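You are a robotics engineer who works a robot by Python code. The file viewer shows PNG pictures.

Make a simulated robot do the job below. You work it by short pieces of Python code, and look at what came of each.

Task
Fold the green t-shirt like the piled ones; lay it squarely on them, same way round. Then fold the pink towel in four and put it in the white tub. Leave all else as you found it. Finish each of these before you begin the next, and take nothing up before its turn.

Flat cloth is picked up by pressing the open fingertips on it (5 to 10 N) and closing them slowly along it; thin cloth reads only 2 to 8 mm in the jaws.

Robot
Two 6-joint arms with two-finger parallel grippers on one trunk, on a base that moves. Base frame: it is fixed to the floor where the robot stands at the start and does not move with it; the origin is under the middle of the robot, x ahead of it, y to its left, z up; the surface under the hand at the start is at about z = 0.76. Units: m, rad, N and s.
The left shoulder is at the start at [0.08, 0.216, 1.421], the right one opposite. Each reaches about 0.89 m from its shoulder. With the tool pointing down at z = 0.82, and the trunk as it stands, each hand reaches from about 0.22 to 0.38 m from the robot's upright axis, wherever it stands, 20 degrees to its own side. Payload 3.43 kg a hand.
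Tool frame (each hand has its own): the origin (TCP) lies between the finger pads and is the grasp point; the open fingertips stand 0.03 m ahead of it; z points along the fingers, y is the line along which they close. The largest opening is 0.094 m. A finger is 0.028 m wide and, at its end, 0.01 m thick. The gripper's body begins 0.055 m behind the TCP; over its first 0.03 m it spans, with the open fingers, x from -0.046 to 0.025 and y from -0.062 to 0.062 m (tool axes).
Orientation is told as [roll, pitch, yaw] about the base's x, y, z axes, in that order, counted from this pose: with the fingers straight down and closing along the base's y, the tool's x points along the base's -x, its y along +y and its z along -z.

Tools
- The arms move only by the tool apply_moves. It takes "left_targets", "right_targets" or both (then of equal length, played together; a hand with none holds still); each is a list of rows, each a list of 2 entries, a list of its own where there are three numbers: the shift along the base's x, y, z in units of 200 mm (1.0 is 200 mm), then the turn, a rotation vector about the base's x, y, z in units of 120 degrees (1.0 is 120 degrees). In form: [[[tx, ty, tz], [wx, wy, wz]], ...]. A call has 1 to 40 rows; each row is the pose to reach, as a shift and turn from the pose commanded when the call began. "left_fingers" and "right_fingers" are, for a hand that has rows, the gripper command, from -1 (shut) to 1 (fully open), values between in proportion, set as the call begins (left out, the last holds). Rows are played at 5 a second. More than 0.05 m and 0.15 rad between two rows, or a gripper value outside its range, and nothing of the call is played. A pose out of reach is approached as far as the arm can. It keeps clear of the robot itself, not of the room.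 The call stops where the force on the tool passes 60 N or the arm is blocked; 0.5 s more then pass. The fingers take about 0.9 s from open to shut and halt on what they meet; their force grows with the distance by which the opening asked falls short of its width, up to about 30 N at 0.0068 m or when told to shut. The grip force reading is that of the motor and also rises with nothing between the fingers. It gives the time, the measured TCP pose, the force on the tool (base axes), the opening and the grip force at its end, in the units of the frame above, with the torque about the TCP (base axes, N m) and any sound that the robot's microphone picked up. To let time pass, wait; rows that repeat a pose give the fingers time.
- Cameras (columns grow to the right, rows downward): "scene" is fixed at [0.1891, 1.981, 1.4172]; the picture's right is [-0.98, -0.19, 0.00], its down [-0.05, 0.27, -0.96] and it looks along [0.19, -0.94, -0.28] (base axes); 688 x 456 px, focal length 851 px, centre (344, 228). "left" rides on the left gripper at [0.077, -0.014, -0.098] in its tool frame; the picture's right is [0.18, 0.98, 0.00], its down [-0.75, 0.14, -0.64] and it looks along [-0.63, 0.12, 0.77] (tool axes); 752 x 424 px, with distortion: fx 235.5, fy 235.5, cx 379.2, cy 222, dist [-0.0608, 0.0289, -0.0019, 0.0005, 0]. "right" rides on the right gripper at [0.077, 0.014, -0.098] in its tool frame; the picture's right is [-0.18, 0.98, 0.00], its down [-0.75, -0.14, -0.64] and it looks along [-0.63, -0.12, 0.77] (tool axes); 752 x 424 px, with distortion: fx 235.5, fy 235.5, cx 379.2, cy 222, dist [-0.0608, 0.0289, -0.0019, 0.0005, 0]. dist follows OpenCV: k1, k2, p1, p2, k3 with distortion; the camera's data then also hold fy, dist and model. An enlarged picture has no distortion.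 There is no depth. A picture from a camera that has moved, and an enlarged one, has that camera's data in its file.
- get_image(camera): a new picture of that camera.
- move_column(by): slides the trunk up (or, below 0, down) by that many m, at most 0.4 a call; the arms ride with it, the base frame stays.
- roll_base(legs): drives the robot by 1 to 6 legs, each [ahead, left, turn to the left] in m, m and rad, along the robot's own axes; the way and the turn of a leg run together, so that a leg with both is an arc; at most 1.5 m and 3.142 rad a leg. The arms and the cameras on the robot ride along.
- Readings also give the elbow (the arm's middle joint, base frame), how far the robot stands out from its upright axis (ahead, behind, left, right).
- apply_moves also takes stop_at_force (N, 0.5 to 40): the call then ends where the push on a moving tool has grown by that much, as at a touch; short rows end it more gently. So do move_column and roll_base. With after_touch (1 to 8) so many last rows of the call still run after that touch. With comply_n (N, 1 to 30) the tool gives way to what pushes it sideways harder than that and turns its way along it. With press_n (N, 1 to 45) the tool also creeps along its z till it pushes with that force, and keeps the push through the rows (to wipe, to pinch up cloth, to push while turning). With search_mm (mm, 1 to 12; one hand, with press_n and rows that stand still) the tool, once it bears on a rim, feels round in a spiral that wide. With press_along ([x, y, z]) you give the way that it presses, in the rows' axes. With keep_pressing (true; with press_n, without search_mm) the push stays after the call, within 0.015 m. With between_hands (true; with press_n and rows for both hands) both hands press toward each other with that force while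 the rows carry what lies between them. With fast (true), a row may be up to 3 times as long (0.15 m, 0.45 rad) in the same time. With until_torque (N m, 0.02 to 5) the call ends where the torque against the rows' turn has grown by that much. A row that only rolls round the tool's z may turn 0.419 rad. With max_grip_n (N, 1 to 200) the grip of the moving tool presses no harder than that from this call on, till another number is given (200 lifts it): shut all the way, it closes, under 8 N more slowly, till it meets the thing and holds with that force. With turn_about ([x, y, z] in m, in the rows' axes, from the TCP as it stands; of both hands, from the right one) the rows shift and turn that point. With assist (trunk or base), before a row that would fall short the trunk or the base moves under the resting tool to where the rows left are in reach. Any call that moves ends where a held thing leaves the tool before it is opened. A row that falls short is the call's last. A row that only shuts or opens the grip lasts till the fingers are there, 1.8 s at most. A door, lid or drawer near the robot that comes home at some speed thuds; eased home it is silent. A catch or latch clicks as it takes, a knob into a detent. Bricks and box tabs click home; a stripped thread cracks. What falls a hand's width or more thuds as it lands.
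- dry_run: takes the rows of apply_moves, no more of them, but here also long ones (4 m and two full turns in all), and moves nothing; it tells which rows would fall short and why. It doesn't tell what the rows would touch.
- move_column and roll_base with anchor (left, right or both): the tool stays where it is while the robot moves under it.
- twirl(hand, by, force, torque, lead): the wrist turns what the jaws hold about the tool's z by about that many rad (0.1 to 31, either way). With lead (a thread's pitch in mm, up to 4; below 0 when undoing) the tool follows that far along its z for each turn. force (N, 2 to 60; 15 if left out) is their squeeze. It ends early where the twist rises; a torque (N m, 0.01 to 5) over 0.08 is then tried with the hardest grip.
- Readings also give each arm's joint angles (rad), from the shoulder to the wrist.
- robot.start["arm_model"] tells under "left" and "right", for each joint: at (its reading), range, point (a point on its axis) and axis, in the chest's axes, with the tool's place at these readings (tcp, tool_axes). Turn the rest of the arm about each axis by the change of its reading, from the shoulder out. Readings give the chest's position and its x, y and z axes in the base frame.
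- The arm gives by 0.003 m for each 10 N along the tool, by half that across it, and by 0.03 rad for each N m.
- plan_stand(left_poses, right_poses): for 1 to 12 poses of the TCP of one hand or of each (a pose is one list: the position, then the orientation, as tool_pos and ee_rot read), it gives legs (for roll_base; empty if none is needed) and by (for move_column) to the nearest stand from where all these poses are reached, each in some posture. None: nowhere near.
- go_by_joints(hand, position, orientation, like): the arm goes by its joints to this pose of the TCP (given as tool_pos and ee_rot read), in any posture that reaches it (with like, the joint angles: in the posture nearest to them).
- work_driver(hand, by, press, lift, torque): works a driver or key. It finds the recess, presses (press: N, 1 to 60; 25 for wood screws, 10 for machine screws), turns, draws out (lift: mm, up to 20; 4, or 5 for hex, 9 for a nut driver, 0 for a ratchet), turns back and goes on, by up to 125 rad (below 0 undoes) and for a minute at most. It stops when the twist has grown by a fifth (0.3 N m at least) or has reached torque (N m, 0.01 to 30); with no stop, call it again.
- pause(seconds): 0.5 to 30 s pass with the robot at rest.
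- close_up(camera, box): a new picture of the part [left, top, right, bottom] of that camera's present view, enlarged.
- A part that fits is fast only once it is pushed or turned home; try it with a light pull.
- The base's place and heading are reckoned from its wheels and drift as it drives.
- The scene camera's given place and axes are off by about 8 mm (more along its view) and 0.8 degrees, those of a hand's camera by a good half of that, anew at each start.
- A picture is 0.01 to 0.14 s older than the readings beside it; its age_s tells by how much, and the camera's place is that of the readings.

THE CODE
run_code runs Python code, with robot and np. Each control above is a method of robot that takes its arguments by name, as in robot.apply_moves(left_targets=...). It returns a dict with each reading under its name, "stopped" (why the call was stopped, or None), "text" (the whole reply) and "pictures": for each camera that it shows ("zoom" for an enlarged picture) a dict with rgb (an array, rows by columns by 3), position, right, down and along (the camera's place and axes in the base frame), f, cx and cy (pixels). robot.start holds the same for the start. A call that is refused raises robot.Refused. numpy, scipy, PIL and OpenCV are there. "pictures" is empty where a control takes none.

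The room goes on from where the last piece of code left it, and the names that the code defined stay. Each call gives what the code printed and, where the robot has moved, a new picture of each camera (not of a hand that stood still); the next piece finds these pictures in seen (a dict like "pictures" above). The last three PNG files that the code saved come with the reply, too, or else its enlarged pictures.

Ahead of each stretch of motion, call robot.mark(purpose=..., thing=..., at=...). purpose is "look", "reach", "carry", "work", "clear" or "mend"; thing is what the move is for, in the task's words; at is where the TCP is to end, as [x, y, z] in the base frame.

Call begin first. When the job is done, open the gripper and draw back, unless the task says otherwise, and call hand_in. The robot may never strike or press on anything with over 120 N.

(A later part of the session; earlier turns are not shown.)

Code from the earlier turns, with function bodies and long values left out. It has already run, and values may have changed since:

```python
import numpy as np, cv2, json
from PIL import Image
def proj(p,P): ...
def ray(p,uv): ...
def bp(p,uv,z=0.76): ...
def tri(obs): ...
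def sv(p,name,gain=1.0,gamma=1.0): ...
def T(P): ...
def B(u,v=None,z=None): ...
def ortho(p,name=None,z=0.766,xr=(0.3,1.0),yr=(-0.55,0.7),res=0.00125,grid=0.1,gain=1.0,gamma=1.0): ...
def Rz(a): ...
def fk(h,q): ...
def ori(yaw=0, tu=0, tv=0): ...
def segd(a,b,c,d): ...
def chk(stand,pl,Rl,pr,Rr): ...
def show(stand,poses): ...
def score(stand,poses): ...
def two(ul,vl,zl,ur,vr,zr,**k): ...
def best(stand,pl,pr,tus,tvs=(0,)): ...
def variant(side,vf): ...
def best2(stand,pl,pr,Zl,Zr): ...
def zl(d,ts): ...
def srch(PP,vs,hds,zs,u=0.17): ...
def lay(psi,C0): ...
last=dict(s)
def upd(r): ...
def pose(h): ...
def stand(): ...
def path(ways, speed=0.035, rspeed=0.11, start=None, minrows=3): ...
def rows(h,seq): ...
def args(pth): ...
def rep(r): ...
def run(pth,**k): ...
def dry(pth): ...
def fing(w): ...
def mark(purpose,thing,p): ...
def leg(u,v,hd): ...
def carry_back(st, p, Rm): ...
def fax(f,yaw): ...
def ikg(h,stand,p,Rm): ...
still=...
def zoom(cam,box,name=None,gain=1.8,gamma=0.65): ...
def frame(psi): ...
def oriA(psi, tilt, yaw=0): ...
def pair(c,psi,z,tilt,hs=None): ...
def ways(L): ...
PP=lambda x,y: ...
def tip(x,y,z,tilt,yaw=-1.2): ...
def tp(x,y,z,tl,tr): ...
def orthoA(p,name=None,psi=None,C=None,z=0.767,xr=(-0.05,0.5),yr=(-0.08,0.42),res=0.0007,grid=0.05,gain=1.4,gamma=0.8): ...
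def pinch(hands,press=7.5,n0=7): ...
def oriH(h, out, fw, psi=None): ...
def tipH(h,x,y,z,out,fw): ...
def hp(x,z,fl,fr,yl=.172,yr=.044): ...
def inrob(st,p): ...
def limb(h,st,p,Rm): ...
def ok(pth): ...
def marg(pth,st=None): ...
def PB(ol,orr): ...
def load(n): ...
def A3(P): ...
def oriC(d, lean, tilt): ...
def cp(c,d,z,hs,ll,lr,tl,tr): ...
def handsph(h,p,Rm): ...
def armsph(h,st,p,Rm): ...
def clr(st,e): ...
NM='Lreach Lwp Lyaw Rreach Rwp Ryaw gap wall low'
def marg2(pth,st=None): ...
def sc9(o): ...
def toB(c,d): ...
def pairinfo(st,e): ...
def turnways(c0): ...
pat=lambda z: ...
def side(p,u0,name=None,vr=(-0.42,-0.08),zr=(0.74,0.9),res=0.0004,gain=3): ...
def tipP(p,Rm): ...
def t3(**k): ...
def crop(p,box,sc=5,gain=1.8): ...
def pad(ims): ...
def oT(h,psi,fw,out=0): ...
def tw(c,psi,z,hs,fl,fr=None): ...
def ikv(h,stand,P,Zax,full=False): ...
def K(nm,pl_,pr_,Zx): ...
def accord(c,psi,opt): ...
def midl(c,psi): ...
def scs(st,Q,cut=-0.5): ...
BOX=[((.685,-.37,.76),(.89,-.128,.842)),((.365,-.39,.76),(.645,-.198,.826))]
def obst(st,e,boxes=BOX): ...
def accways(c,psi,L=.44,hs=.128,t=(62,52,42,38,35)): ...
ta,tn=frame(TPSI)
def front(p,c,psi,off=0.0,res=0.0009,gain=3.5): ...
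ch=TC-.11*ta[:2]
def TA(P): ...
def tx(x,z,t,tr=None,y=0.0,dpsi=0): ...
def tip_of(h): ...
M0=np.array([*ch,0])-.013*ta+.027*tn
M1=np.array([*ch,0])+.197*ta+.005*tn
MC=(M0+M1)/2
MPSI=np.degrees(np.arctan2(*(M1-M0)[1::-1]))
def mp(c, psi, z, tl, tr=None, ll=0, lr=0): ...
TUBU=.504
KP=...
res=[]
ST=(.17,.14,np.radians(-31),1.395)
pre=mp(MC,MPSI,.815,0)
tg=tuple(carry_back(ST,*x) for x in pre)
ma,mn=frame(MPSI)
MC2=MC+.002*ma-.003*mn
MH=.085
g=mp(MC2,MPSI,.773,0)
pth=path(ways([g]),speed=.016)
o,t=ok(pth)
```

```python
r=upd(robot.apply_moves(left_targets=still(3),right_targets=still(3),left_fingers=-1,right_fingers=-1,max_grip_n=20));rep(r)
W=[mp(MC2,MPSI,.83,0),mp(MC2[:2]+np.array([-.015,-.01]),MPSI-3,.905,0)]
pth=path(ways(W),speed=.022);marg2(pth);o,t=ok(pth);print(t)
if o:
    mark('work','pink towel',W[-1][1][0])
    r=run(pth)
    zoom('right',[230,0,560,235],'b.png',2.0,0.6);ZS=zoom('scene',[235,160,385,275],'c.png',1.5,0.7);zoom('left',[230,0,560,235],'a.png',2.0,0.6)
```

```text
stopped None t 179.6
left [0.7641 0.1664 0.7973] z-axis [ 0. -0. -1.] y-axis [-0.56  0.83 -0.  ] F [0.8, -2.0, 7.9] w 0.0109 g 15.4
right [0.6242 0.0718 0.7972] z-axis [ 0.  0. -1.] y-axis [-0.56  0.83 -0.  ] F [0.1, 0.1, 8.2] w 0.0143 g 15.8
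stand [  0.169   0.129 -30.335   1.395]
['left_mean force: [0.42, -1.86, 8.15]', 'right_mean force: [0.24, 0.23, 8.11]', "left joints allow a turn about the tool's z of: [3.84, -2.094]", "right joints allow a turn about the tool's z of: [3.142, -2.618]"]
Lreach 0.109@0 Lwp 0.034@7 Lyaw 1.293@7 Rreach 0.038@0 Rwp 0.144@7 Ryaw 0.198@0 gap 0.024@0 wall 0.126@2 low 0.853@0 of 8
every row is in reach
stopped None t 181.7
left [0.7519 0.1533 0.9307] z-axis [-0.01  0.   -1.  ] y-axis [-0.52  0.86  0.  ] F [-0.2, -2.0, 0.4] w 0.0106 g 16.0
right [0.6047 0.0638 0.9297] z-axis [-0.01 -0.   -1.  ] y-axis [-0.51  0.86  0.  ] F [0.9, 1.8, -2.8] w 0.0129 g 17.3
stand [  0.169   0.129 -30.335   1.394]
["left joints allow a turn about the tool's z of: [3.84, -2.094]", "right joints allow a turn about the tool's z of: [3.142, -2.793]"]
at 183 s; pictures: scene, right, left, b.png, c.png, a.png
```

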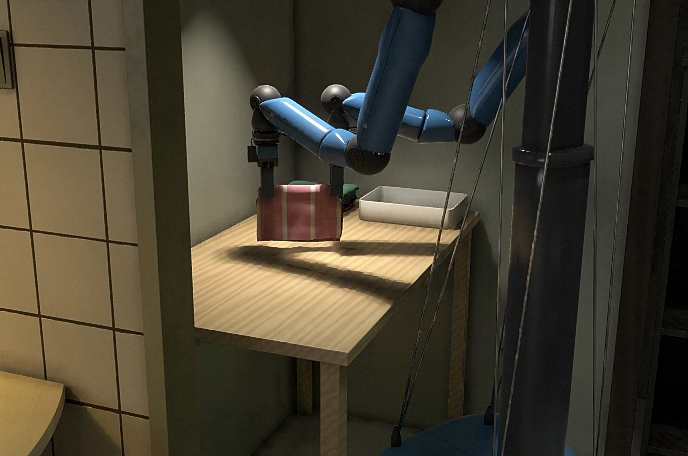

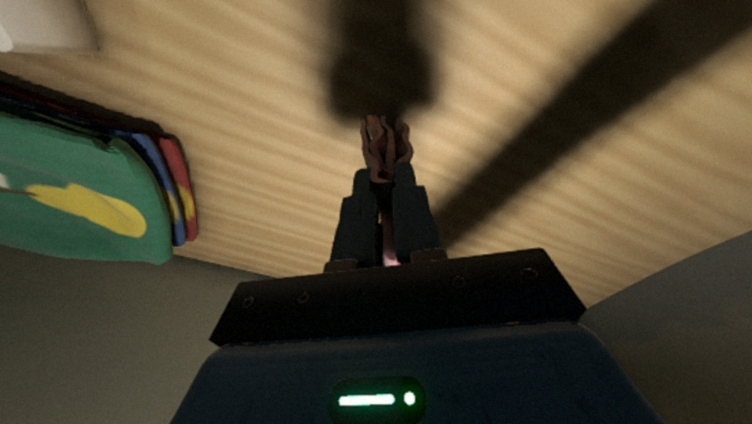

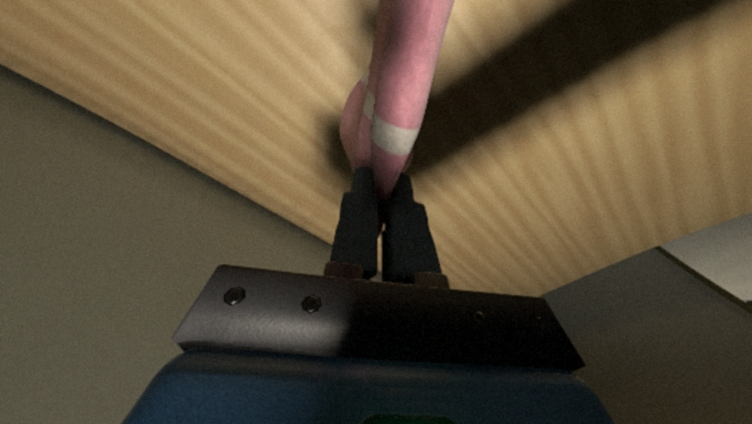

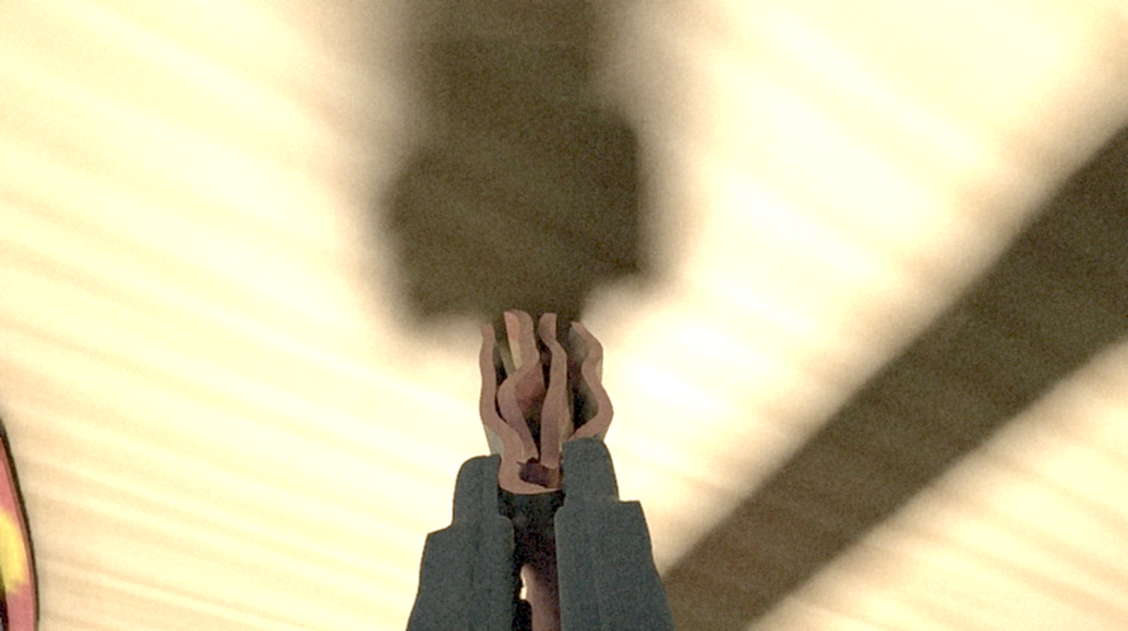

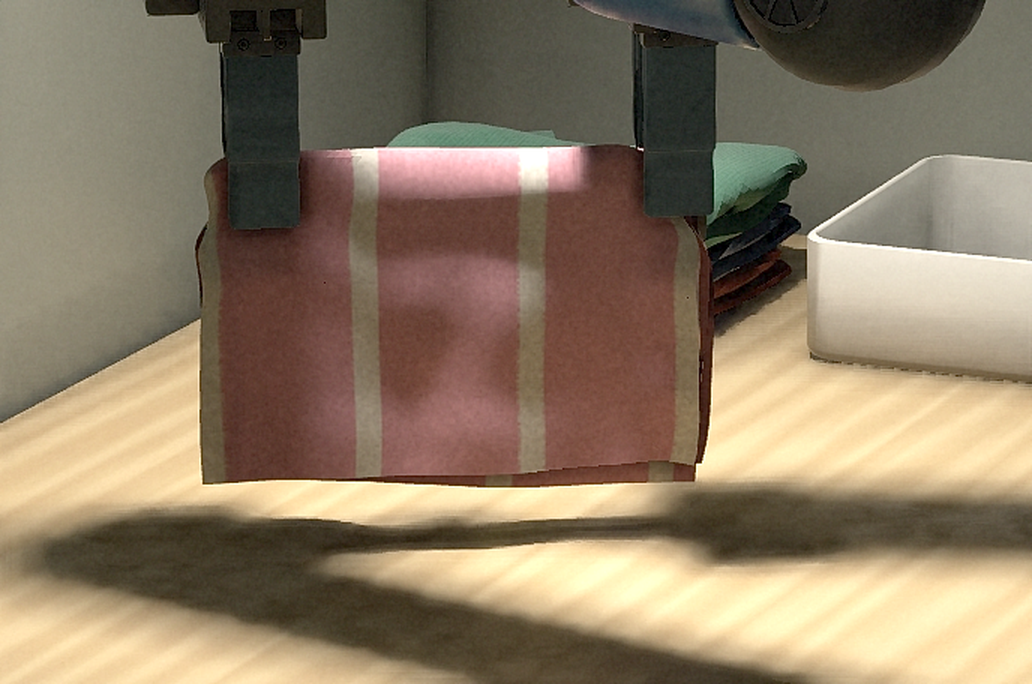

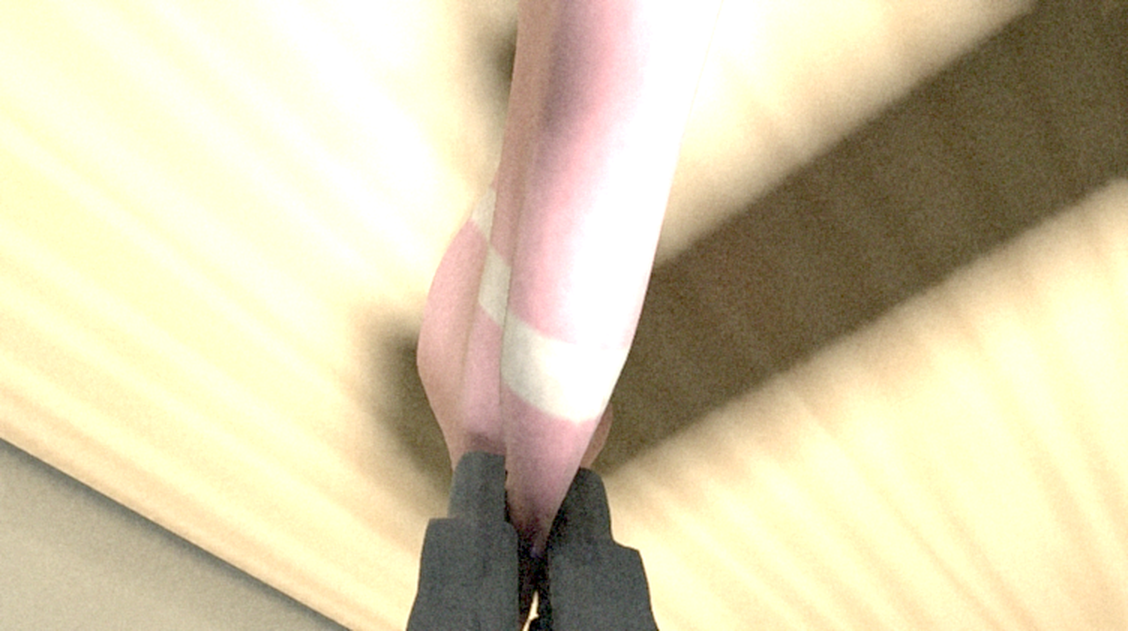

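```python
print(pose('left'), pose('right'), stand())
```

```text
(array([0.7519, 0.1533, 0.9307]), array([[-0.8564, -0.5163, -0.0063],
       [-0.5163,  0.8564,  0.0008],
       [ 0.005 ,  0.004 , -1.    ]])) (array([0.6047, 0.0638, 0.9297]), array([[-0.8579, -0.5137, -0.007 ],
       [-0.5137,  0.8579, -0.0019],
       [ 0.007 ,  0.002 , -1.    ]])) (np.float64(0.16869184194196735), np.float64(0.12934385359276382), np.float64(-0.5294483918085443), 1.3945)
at 183 s; pictures: none, as the robot has not moved
```

```python
ps=robot.get_image(camera='scene')['pictures']['scene']
z1=zoom('scene',[240,120,500,292],'a.png')
pl=robot.get_image(camera='left')['pictures']['left']
pr=robot.get_image(camera='right')['pictures']['right']
im=np.vstack([pl['rgb'],pr['rgb']])
Image.fromarray((np.clip(im/255*1.3,0,1)**0.8*255).astype(np.uint8)).resize((1128,1272)).save('b.png')
print(BOX,NM,MH,TUBU)
```

```text
[((0.685, -0.37, 0.76), (0.89, -0.128, 0.842)), ((0.365, -0.39, 0.76), (0.645, -0.198, 0.826))] Lreach Lwp Lyaw Rreach Rwp Ryaw gap wall low 0.085 0.504
at 184 s; pictures: a.png, b.png
```

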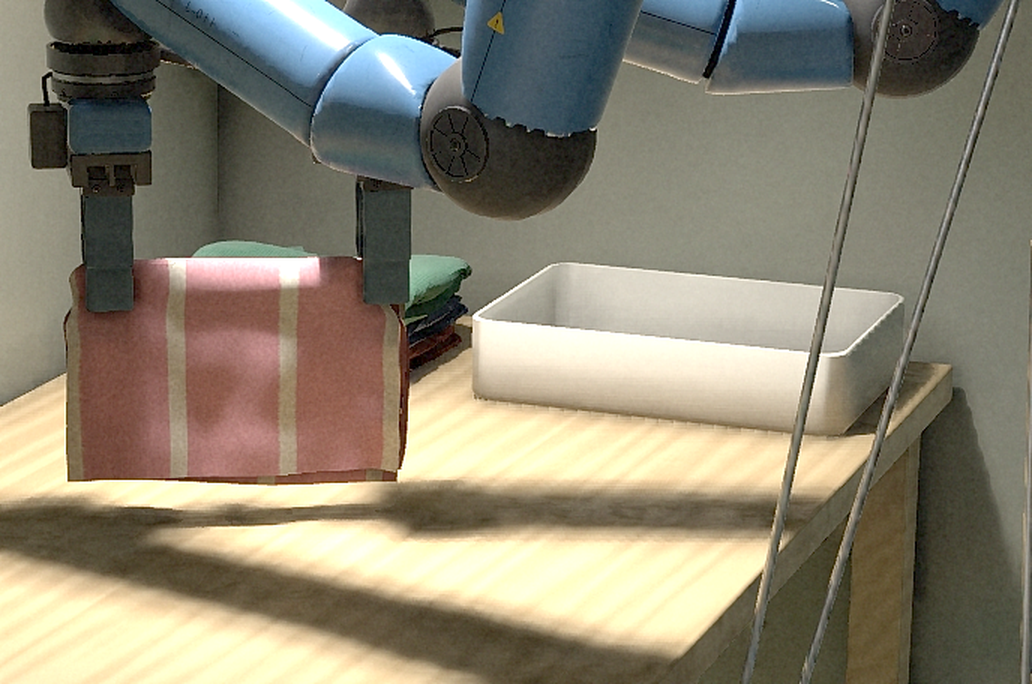

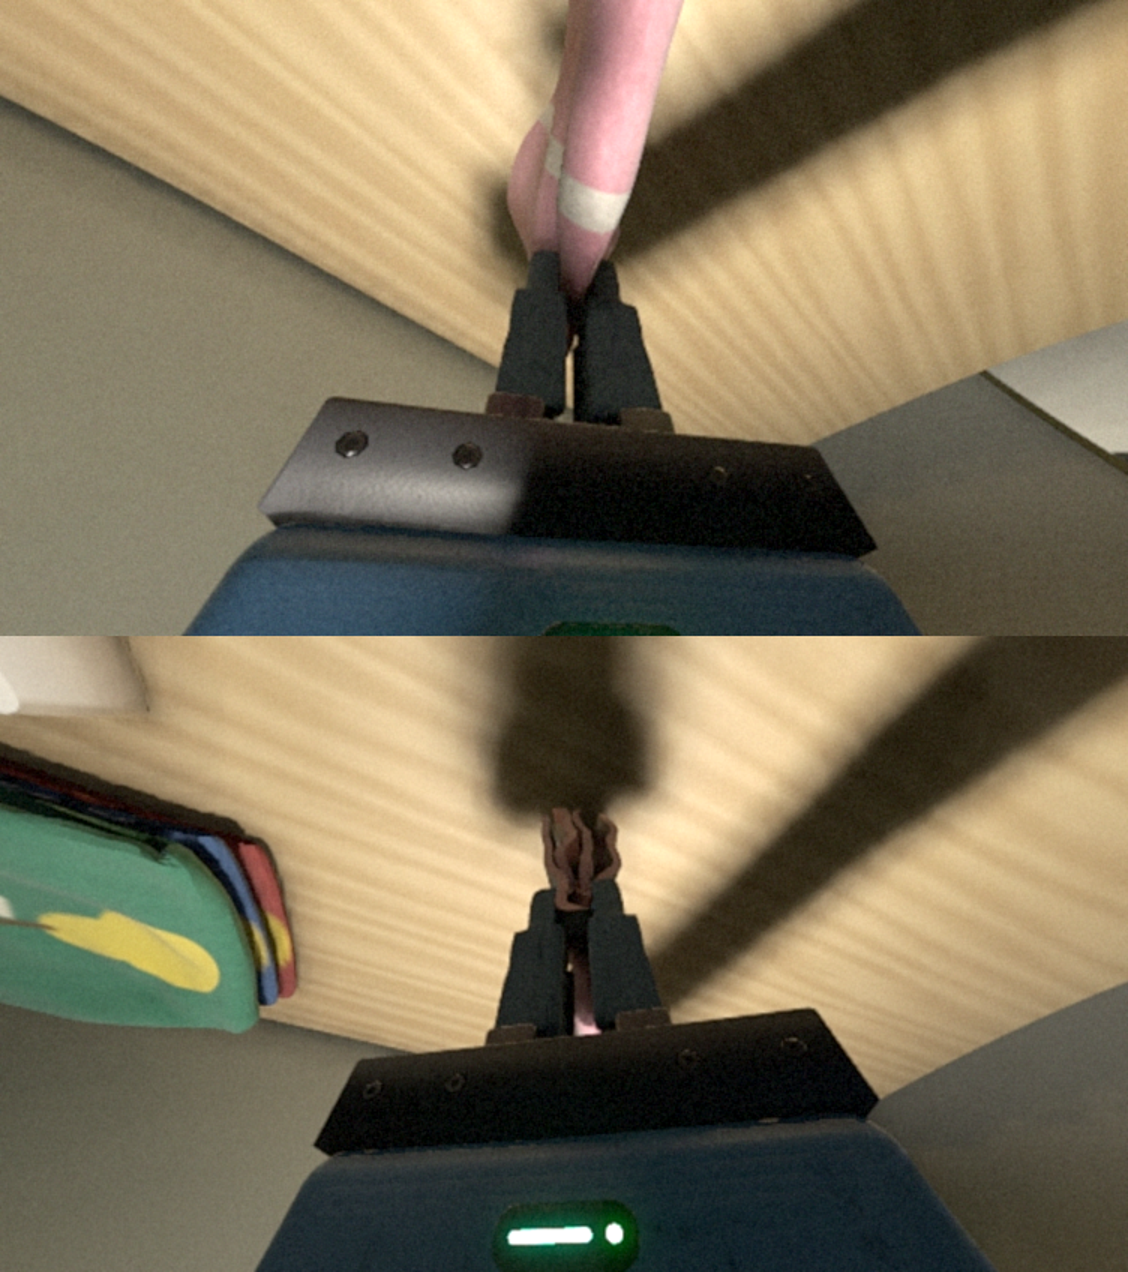

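```python
# finger profile from left camera
p_l,R_l=pose('left')
def tool_pt(p,uv,h,x=0.014):
    P0,Rm=pose(h);o=Rm.T@(T(p['position'])-P0);d=Rm.T@(T(p['position']+ray(p,uv))-T(p['position']))
    t=(x-o[0])/d[0];return o+t*d
for uv in [(533,252),(557,251),(528,288),(515,290),(497,392),(610,262),(620,302),(637,306),(660,408)]:
    print(uv,tool_pt(pl,np.array(uv)/1.5,'left').round(4))
def towel_clear(pth):
    m=[9,9]
    for (a,Ra),(b,Rb) in zip(pth['left'],pth['right']):
        ta=a+0.03*Ra[:,2];tb=b+0.03*Rb[:,2];d=(ta-tb)/np.linalg.norm(ta-tb)
        pts=np.array([tb-0.028*d+(ta-tb+0.056*d)*s_-np.array([0,0,hh]) for s_ in np.linspace(0,1,9) for hh in (0.04,0.08,0.115)])
        for i,(lo,hi) in enumerate(BOX):
            m[i]=min(m[i],np.linalg.norm(np.maximum(0,np.maximum(np.array(lo)-pts,pts-np.array(hi))),axis=1).min())
    return np.round(m,3)
for mid,psi,z,tl,zo,to in [((0.6,-0.08),18,0.955,45,0.955,45),((0.575,-0.06),18,0.955,40,0.955,40),((0.57,-0.05),16,0.955,35,0.955,35),((0.57,-0.05),16,0.955,30,0.955,30),((0.57,-0.05),16,0.96,45,0.96,45)]:
    pth=path(ways([mp(mid,psi,z,tl),mp((0.515,-0.2),5,zo,to),mp((TUBU,-0.30),0,zo,to)]),speed=0.03,rspeed=0.08)
    print(mid,psi,z,tl);marg2(pth);print(' obst',min(obst(stand(),e) for e in zip(pth['left'],pth['right'])).round(3),'towel',towel_clear(pth),ok(pth)[1][:300])
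```

```text
(533, 252) [ 0.014  -0.016   0.0238]
(557, 251) [ 0.014  -0.007   0.0278]
(528, 288) [ 0.014  -0.0156 -0.001 ]
(515, 290) [ 0.014  -0.0195 -0.0032]
(497, 392) [ 0.014  -0.0187 -0.045 ]
(610, 262) [0.014  0.0141 0.0262]
(620, 302) [ 0.014   0.0151 -0.0007]
(637, 306) [ 0.014   0.0209 -0.0015]
(660, 408) [ 0.014   0.0203 -0.0439]
(0.6, -0.08) 18 0.955 45
Lreach 0.135@21 Lwp 0.070@0 Lyaw 0.550@21 Rreach 0.125@0 Rwp 0.064@14 Ryaw 0.073@7 gap 0.024@12 wall 0.126@21 low 0.970@12 of 22
 obst 0.115 towel [0.026 0.014] every row is in reach
(0.575, -0.06) 18 0.955 40
Lreach 0.130@9 Lwp 0.061@0 Lyaw 0.534@21 Rreach 0.116@18 Rwp 0.019@9 Ryaw 0.042@7 gap 0.024@12 wall 0.125@21 low 0.974@0 of 22
 obst 0.121 towel [0.041 0.014] right hand would fall short: row 7, 8, 9, 10 (row 7: the arm would meet the robot's body; short by 0.009 m and 0.035 rad; another posture of the arm reaches the last pose; with assist the robot looks for a place from which the rows are in reach)
(0.57, -0.05) 16 0.955 35
Lreach 0.124@20 Lwp 0.056@0 Lyaw 0.518@20 Rreach 0.108@16 Rwp -0.040@9 Ryaw 0.050@7 gap 0.024@11 wall 0.125@20 low 0.975@0 of 21
 obst 0.121 towel [0.044 0.014] right hand would fall short: row 7, 8, 9, 10, 11, 12 (row 7: joint 5 at its end (1 is at the shoulder); short by 0.011 m and 0.035 rad; another posture of the arm reaches the last pose; with assist the robot looks for a place from which the rows are in reach)
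(0.57, -0.05) 16 0.955 30
Lreach 0.115@19 Lwp 0.052@0 Lyaw 0.502@19 Rreach 0.103@15 Rwp -0.058@8 Ryaw 0.093@6 gap 0.024@10 wall 0.123@19 low 0.976@0 of 20
 obst 0.122 towel [0.044 0.014] right hand would fall short: row 6, 7, 8, 9, 10, 11, 12, 13 (row 6: joint 5 at its end (1 is at the shoulder); short by 0.019 m and 0.052 rad; another posture of the arm reaches the last pose; with assist the robot looks for a place from which the rows are in reach)
(0.57, -0.05) 16 0.96 45
Lreach 0.125@9 Lwp 0.061@0 Lyaw 0.550@22 Rreach 0.121@19 Rwp -0.019@11 Ryaw -0.028@9 gap 0.024@13 wall 0.126@22 low 0.974@0 of 23
 obst 0.125 towel [0.044 0.019] left hand would fall short: row 9 (row 9: the arm would meet the other arm; short by 0.02 m and 0.07 rad; no clear posture reaches the last pose from here; it does with the base 0.0 m ahead and 0.1 to the left and the trunk moved by -0.3; with assist the robot looks for a place from which the rows a
at 184 s; pictures: scene
```

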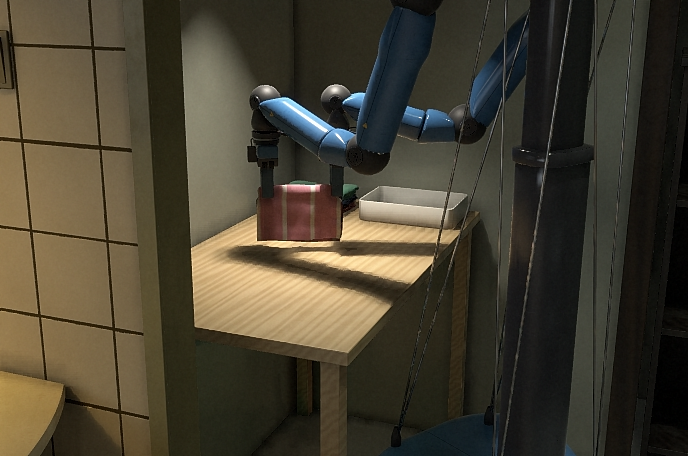

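```python
car=[mp((0.603,-0.075),18,0.955,45),mp((0.525,-0.2),6,0.962,45),mp((TUBU,-0.295),0,0.955,42)]
pth=path(ways(car),speed=0.03,rspeed=0.08)
marg2(pth);print(' obst',min(obst(stand(),e) for e in zip(pth['left'],pth['right'])).round(3),'towel',towel_clear(pth),ok(pth)[1][:400])
lay=[mp((TUBU,-0.345),0,0.885,35),mp((TUBU,-0.30),0,0.82,30),mp((TUBU,-0.265),0,0.785,25)]
p2=path(ways(car+lay),speed=0.04,rspeed=0.12)
o=marg2(p2);print(o[-8:].round(3));print(ok(p2)[1][:400])
print(last['left_joint_angles'] if 'left_joint_angles' in last else [k for k in last])
```

```text
Lreach 0.137@21 Lwp 0.071@0 Lyaw 0.546@21 Rreach 0.121@19 Rwp 0.069@14 Ryaw 0.062@7 gap 0.024@12 wall 0.131@21 low 0.969@9 of 22
 obst 0.117 towel [0.025 0.014] every row is in reach
Lreach 0.043@21 Lwp 0.084@0 Lyaw 0.479@17 Rreach 0.121@13 Rwp 0.070@10 Ryaw 0.066@5 gap 0.024@9 wall 0.082@16 low 0.832@21 of 22
[[0.138 0.769 0.547 0.123 0.206 0.662 0.024 0.132 0.976]
 [0.102 0.83  0.511 0.138 0.292 0.782 0.025 0.102 0.959]
 [0.065 0.925 0.483 0.164 0.395 0.881 0.024 0.082 0.928]
 [0.049 0.978 0.479 0.182 0.449 0.896 0.024 0.085 0.902]
 [0.047 0.993 0.491 0.196 0.477 0.853 0.024 0.105 0.878]
 [0.047 0.997 0.503 0.204 0.497 0.811 0.024 0.124 0.858]
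 [0.045 0.992 0.511 0.195 0.511 0.783 0.024 0.137 0.843]
 [0.043 0.979 0.518 0.188 0.521 0.759 0.024 0.149 0.832]]
every row is in reach
['stopped', 'text', 'time_s', 'left_tool_pos', 'left_ee_rot', 'left_force', 'left_torque', 'left_gripper_width', 'left_grasp_force', 'left_joint angles', 'left_elbow', 'right_tool_pos', 'right_ee_rot', 'right_force', 'right_torque', 'right_gripper_width', 'right_grasp_force', 'right_joint angles', 'right_elbow', 'trunk travel left (down, up)', 'robot x, y, heading', 'stands out', 'chest position', 'chest axes', 'pictures', 'arm_model', "left joints allow a turn about the tool's z of", "right joints allow a turn about the tool's z of", 'left_mean force', 'right_mean force', 'stopped in row 6 (right hand)']
at 184 s; pictures: scene
```

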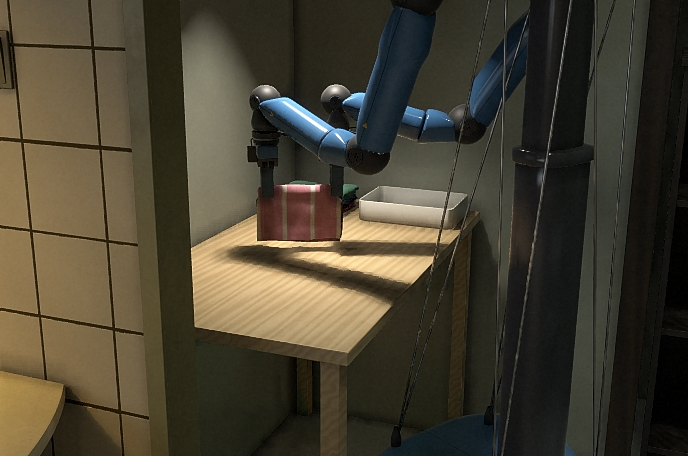

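```python
mark('carry','pink towel',car[-1][1][0])
r=run(pth)
print(r['text'][-600:])
z1=zoom('scene',[320,130,500,250],'a.png')
pl=robot.get_image(camera='left')['pictures']['left']
pr=robot.get_image(camera='right')['pictures']['right']
im=np.vstack([pl['rgb'],pr['rgb']])
Image.fromarray((np.clip(im/255*1.3,0,1)**0.8*255).astype(np.uint8)).resize((1128,1272)).save('b.png')
```

```text
stopped None t 189.8
left [ 0.5891 -0.2756  0.9766] z-axis [ 0.   -0.67 -0.74] y-axis [ 0.    0.74 -0.67] F [1.9, -3.2, -0.1] w 0.0098 g 17.9
right [ 0.4191 -0.2749  0.9768] z-axis [ 0.   -0.67 -0.74] y-axis [-0.    0.74 -0.67] F [0.5, -0.7, -2.1] w 0.0126 g 16.9
stand [  0.169   0.129 -30.335   1.394]
["left joints allow a turn about the tool's z of: [4.014, -1.92]", "right joints allow a turn about the tool's z of: [3.316, -2.618]"]
e: [0.5, -0.7, -2.1]
right_torque: [-0.08, 0.1, 0.03]
right_gripper_width: 0.0126
right_grasp_force: 16.9
right_joint angles: [-0.379, -0.143, 0.0, 2.143, -0.745, -1.787, -0.403]
right_elbow: [0.1, -0.11, 1.031]
left joints allow a turn about the tool's z of: [4.014, -1.92]
right joints allow a turn about the tool's z of: [3.316, -2.618]
trunk travel left (down, up): [-0.726, 0.114]
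robot x, y, heading: [0.1879, 0.0994, -0.697]
stands out: [0.59, 0.34, 0.35, 0.35]
chest position: [0.1911, 0.1015, 1.3945]
chest axes: [[0.7682, -0.6402, -0.0004], [0.6402, 0.7682, 0.0003], [0.0002, -0.0005, 1.0]]
at 190 s; pictures: scene, right, left, a.png, b.png
```

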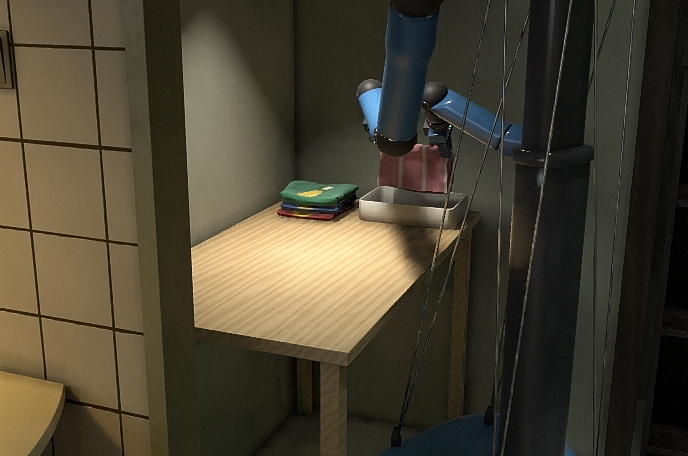

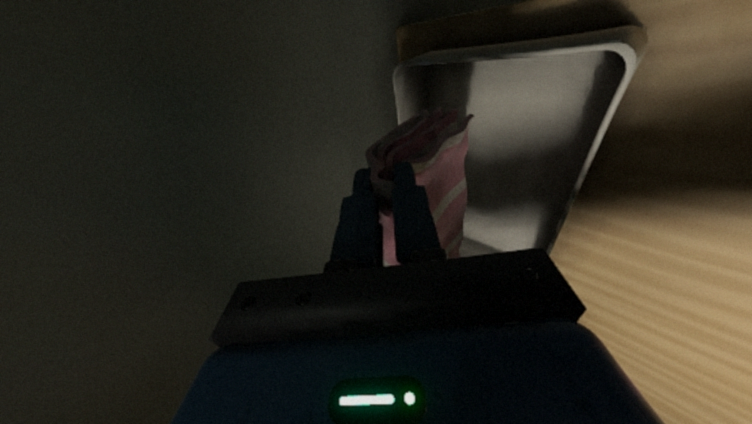

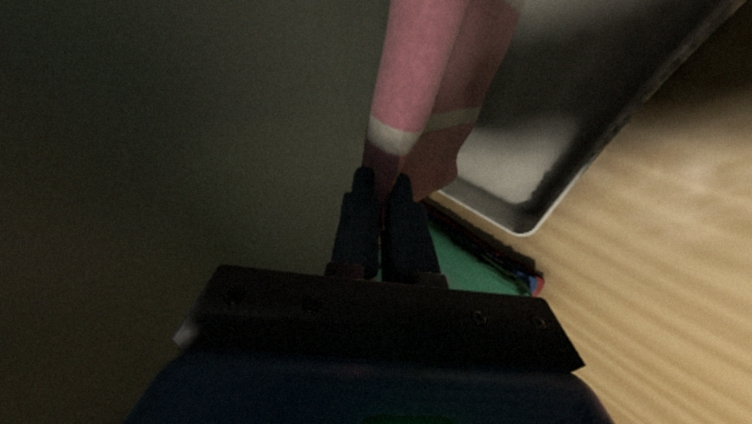

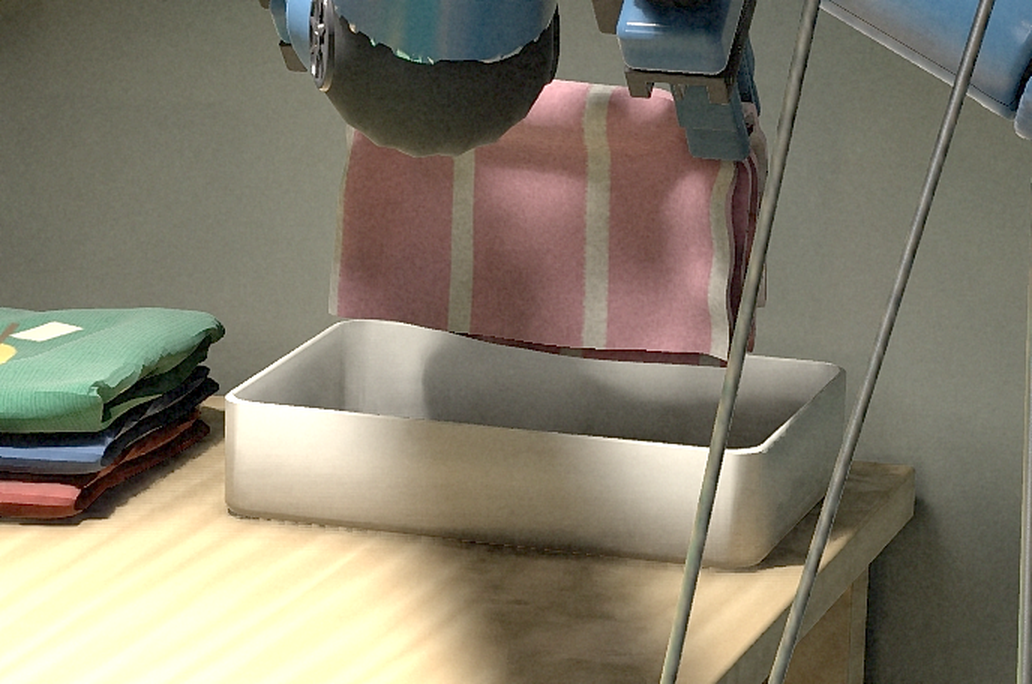

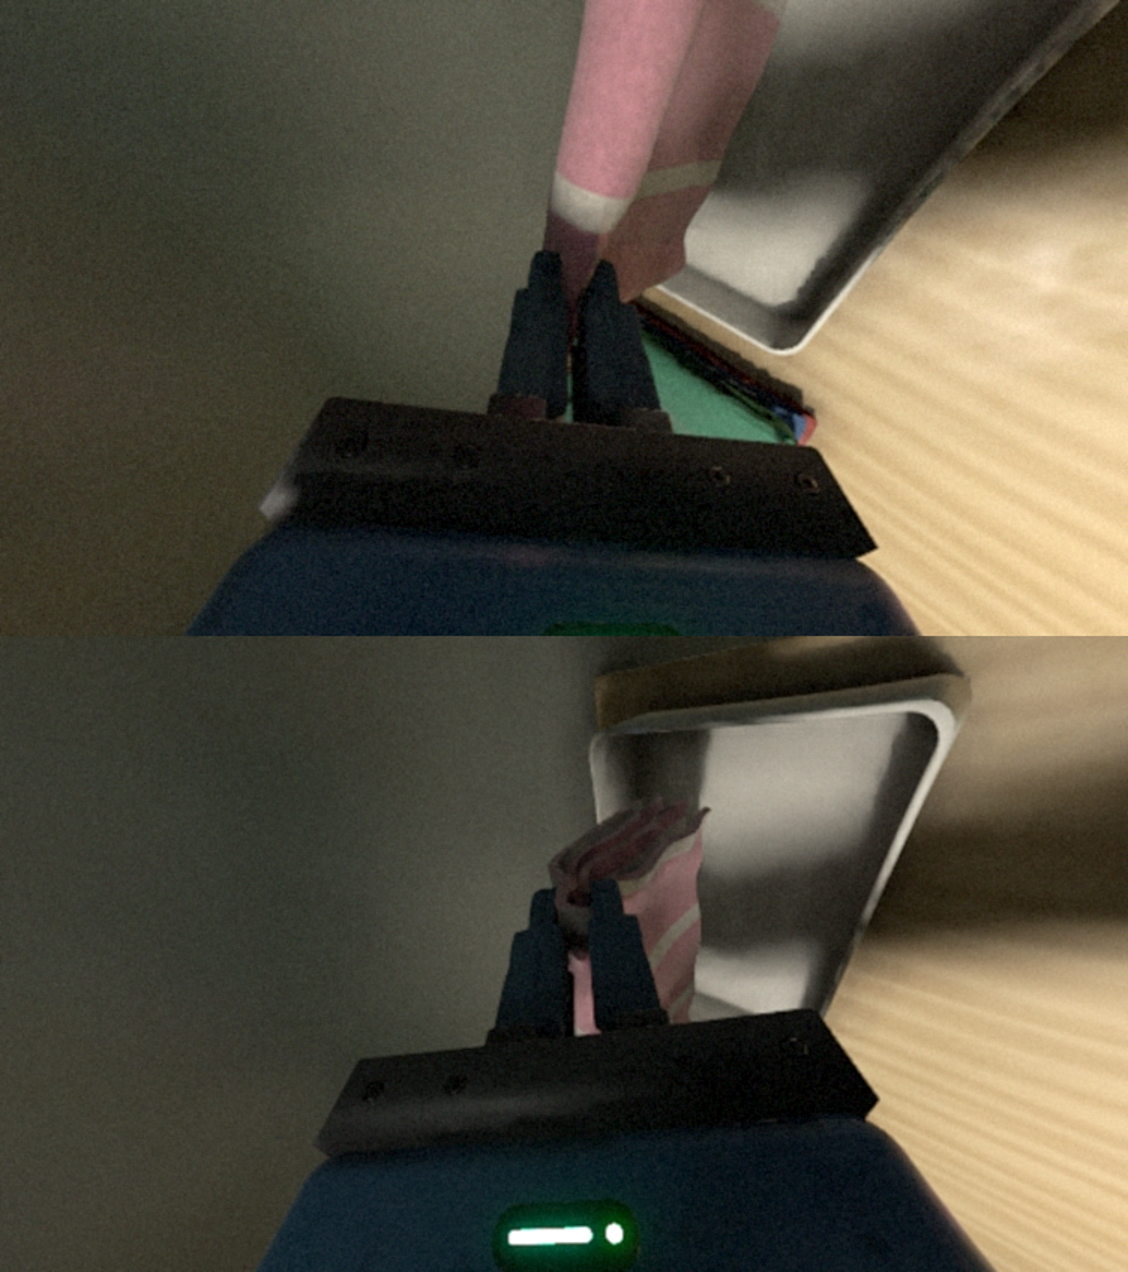

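```python
a=ortho(pr,None,z=0.826,xr=(0.32,0.72),yr=(-0.44,-0.14),res=0.0005,grid=0.05,gain=2.0,gamma=0.7)
b=ortho(pl,None,z=0.826,xr=(0.32,0.72),yr=(-0.44,-0.14),res=0.0005,grid=0.05,gain=1.6,gamma=0.7)
Image.fromarray(np.hstack([a,b])).save('a.png')
zr=zoom('right',[330,30,660,260],'b.png',gain=2.5,gamma=0.65)
zl=zoom('left',[340,0,680,280],'c.png',gain=2.0,gamma=0.65)
```

```text
at 190 s; pictures: a.png, b.png, c.png
```

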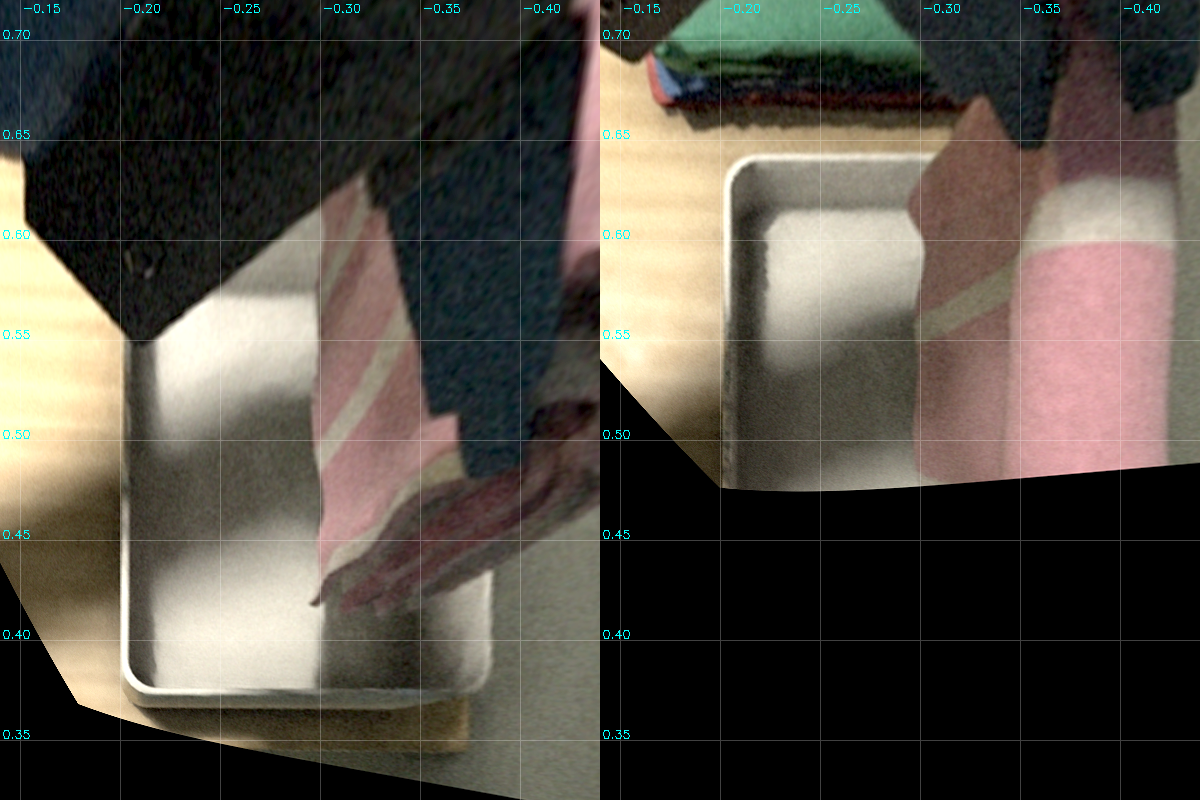

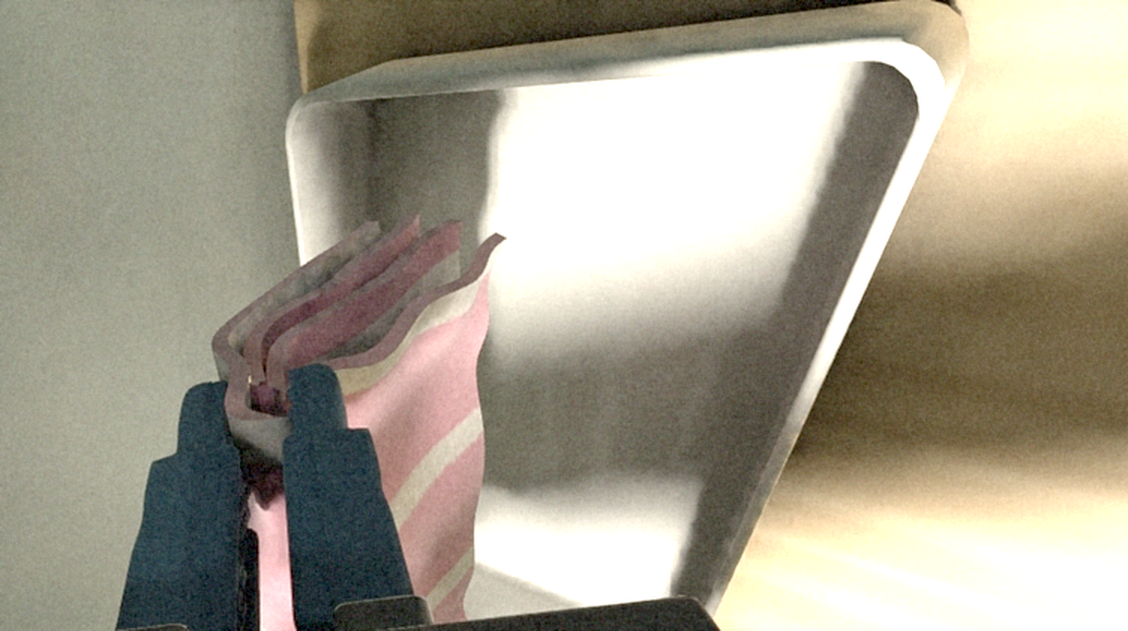

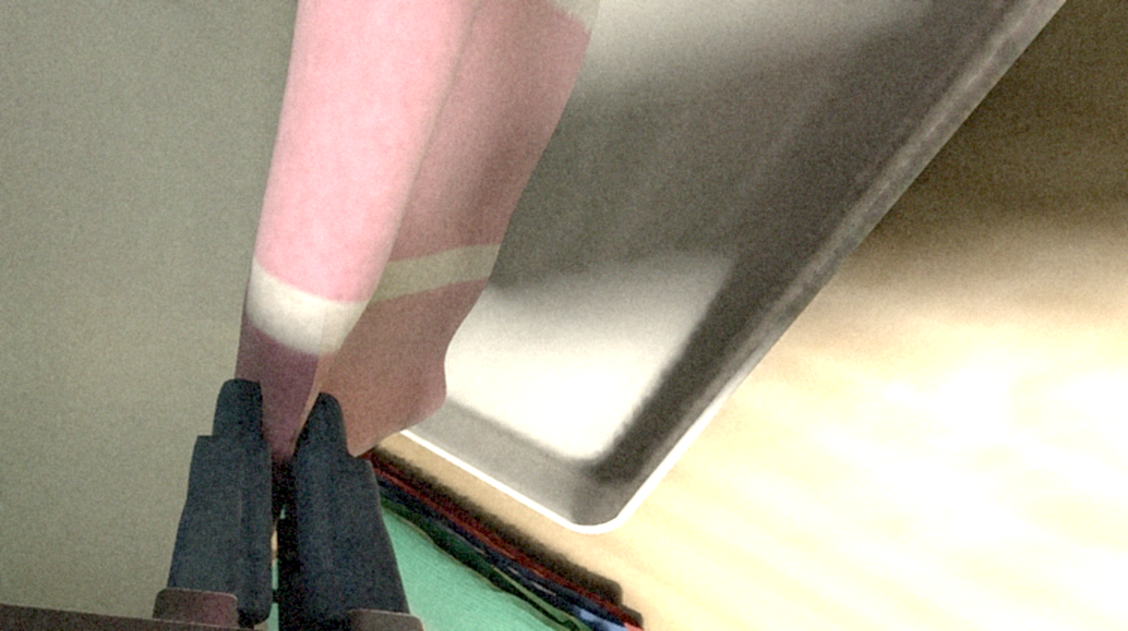

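```python
X,e=tri([(z1,np.array([726,362])),(zr,np.array([502,237]))]);print(T(X),e)
X,e=tri([(z1,np.array([765,305])),(zr,np.array([375,222]))]);print(T(X),e)
X,e=tri([(z1,np.array([755,346])),(zr,np.array([457,222]))]);print(T(X),e)
X,e=tri([(z1,np.array([753,318])),(zr,np.array([416,218]))]);print(T(X),e)
X,e=tri([(z1,np.array([337,320])),(zl,np.array([355,455]))]);print(T(X),e)
dn=[mp((TUBU,-0.33),0,0.918,42),mp((TUBU,-0.366),0,0.884,42)]
pth=path(ways(dn),speed=0.016,rspeed=0.08)
marg2(pth);print(ok(pth)[1][:400])
```

```text
[ 0.3172 -0.2146  0.8394] [array([-137.5,  -78.9]), array([ 196.1, -516.8])]
[ 0.2976 -0.2395  0.8775] [array([-139.3,  -79.6]), array([ 178.3, -643.8])]
[ 0.3043 -0.2257  0.8501] [array([-144.5,  -79.5]), array([ 197.6, -587.7])]
[ 0.3034 -0.2342  0.8655] [array([-137.7,  -75.3]), array([ 173. , -584.1])]
[ 0.5672 -0.2022  0.8631] [array([-88.7, -95. ]), array([ 123.3, -173.2])]
Lreach 0.047@7 Lwp 0.803@0 Lyaw 0.479@7 Rreach 0.128@0 Rwp 0.241@0 Ryaw 0.686@0 gap 0.024@0 wall 0.060@7 low 0.905@7 of 8
every row is in reach
at 190 s; pictures: scene
```

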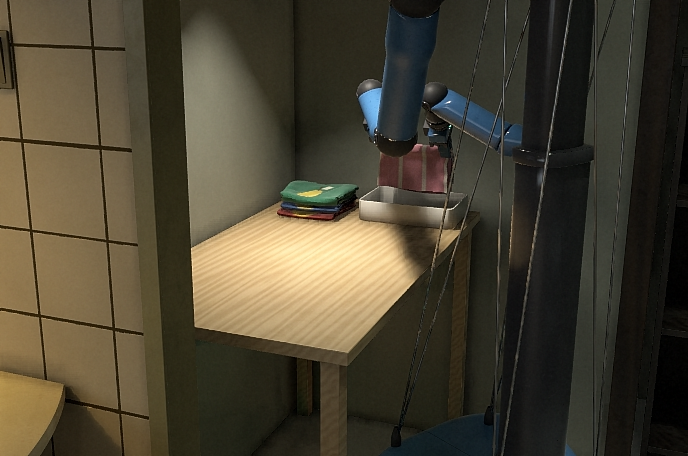

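```python
print(pose('left')[0],pose('right')[0],z1['rgb'].shape,zr['rgb'].shape,zl['rgb'].shape)
ks=z1['rgb'].shape[1]/1032;kr=zr['rgb'].shape[1]/1128
for a_,pp,b_ in [((726,362),zr,(502,237)),((755,346),zr,(457,222)),((753,318),zr,(416,218)),((765,305),zr,(375,222)),((337,320),zl,(355,455))]:
    X,e=tri([(z1,np.array(a_)*ks),(pp,np.array(b_)*kr)]);print(T(X),e)
```

```text
[ 0.5891 -0.2756  0.9766] [ 0.4191 -0.2749  0.9768] (456, 688, 3) (421, 752, 3) (421, 752, 3)
[ 0.4116 -0.2863  0.8451] [array([-0. , -0.1]), array([ 0., -0.])]
[ 0.4027 -0.2978  0.8522] [array([-3.6, -1.1]), array([-0. , -6.5])]
[ 0.4021 -0.3047  0.8638] [array([1.4, 0.3]), array([0.1, 2.6])]
[ 0.4006 -0.316   0.8685] [array([-0.7, -0.3]), array([-0.1, -1.2])]
[ 0.6368 -0.315   0.8493] [array([-16.8, -10.6]), array([  8.3, -19.1])]
at 190 s; pictures: none, as the robot has not moved
```

```python
dn=[mp((TUBU,-0.33),0,0.914,42),mp((TUBU,-0.368),0,0.881,42)]
pth=path(ways(dn),speed=0.016,rspeed=0.08)
marg2(pth);good,t=ok(pth);print(t[:200])
def handpics(n='b.png',g=1.8):
    global pl,pr
    pl=robot.get_image(camera='left')['pictures']['left'];pr=robot.get_image(camera='right')['pictures']['right']
    im=np.vstack([pl['rgb'],pr['rgb']])
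    Image.fromarray((np.clip(im/255*g,0,1)**0.7*255).astype(np.uint8)).resize((1128,1272)).save(n)
if good:
    mark('carry','pink towel',dn[-1][1][0])
    r=run(pth)
    z1=zoom('scene',[340,150,490,250],'a.png')
    handpics()
    zr=zoom('right',[330,30,660,260],'c.png',gain=2.5,gamma=0.65)
```

```text
Lreach 0.044@7 Lwp 0.805@0 Lyaw 0.478@7 Rreach 0.129@0 Rwp 0.242@0 Ryaw 0.684@0 gap 0.024@0 wall 0.058@7 low 0.902@7 of 8
every row is in reach
stopped None t 192.5
left [ 0.5889 -0.3475  0.9043] z-axis [ 0.   -0.67 -0.75] y-axis [ 0.    0.75 -0.67] F [2.6, -2.9, 0.7] w 0.0098 g 18.2
right [ 0.4198 -0.348   0.9036] z-axis [-0.   -0.67 -0.74] y-axis [ 0.    0.74 -0.67] F [0.4, -0.2, -0.7] w 0.0126 g 17.2
stand [  0.169   0.129 -30.335   1.394]
["left joints allow a turn about the tool's z of: [3.84, -1.92]", "right joints allow a turn about the tool's z of: [3.316, -2.443]"]
at 193 s; pictures: scene, right, left, a.png, b.png, c.png
```

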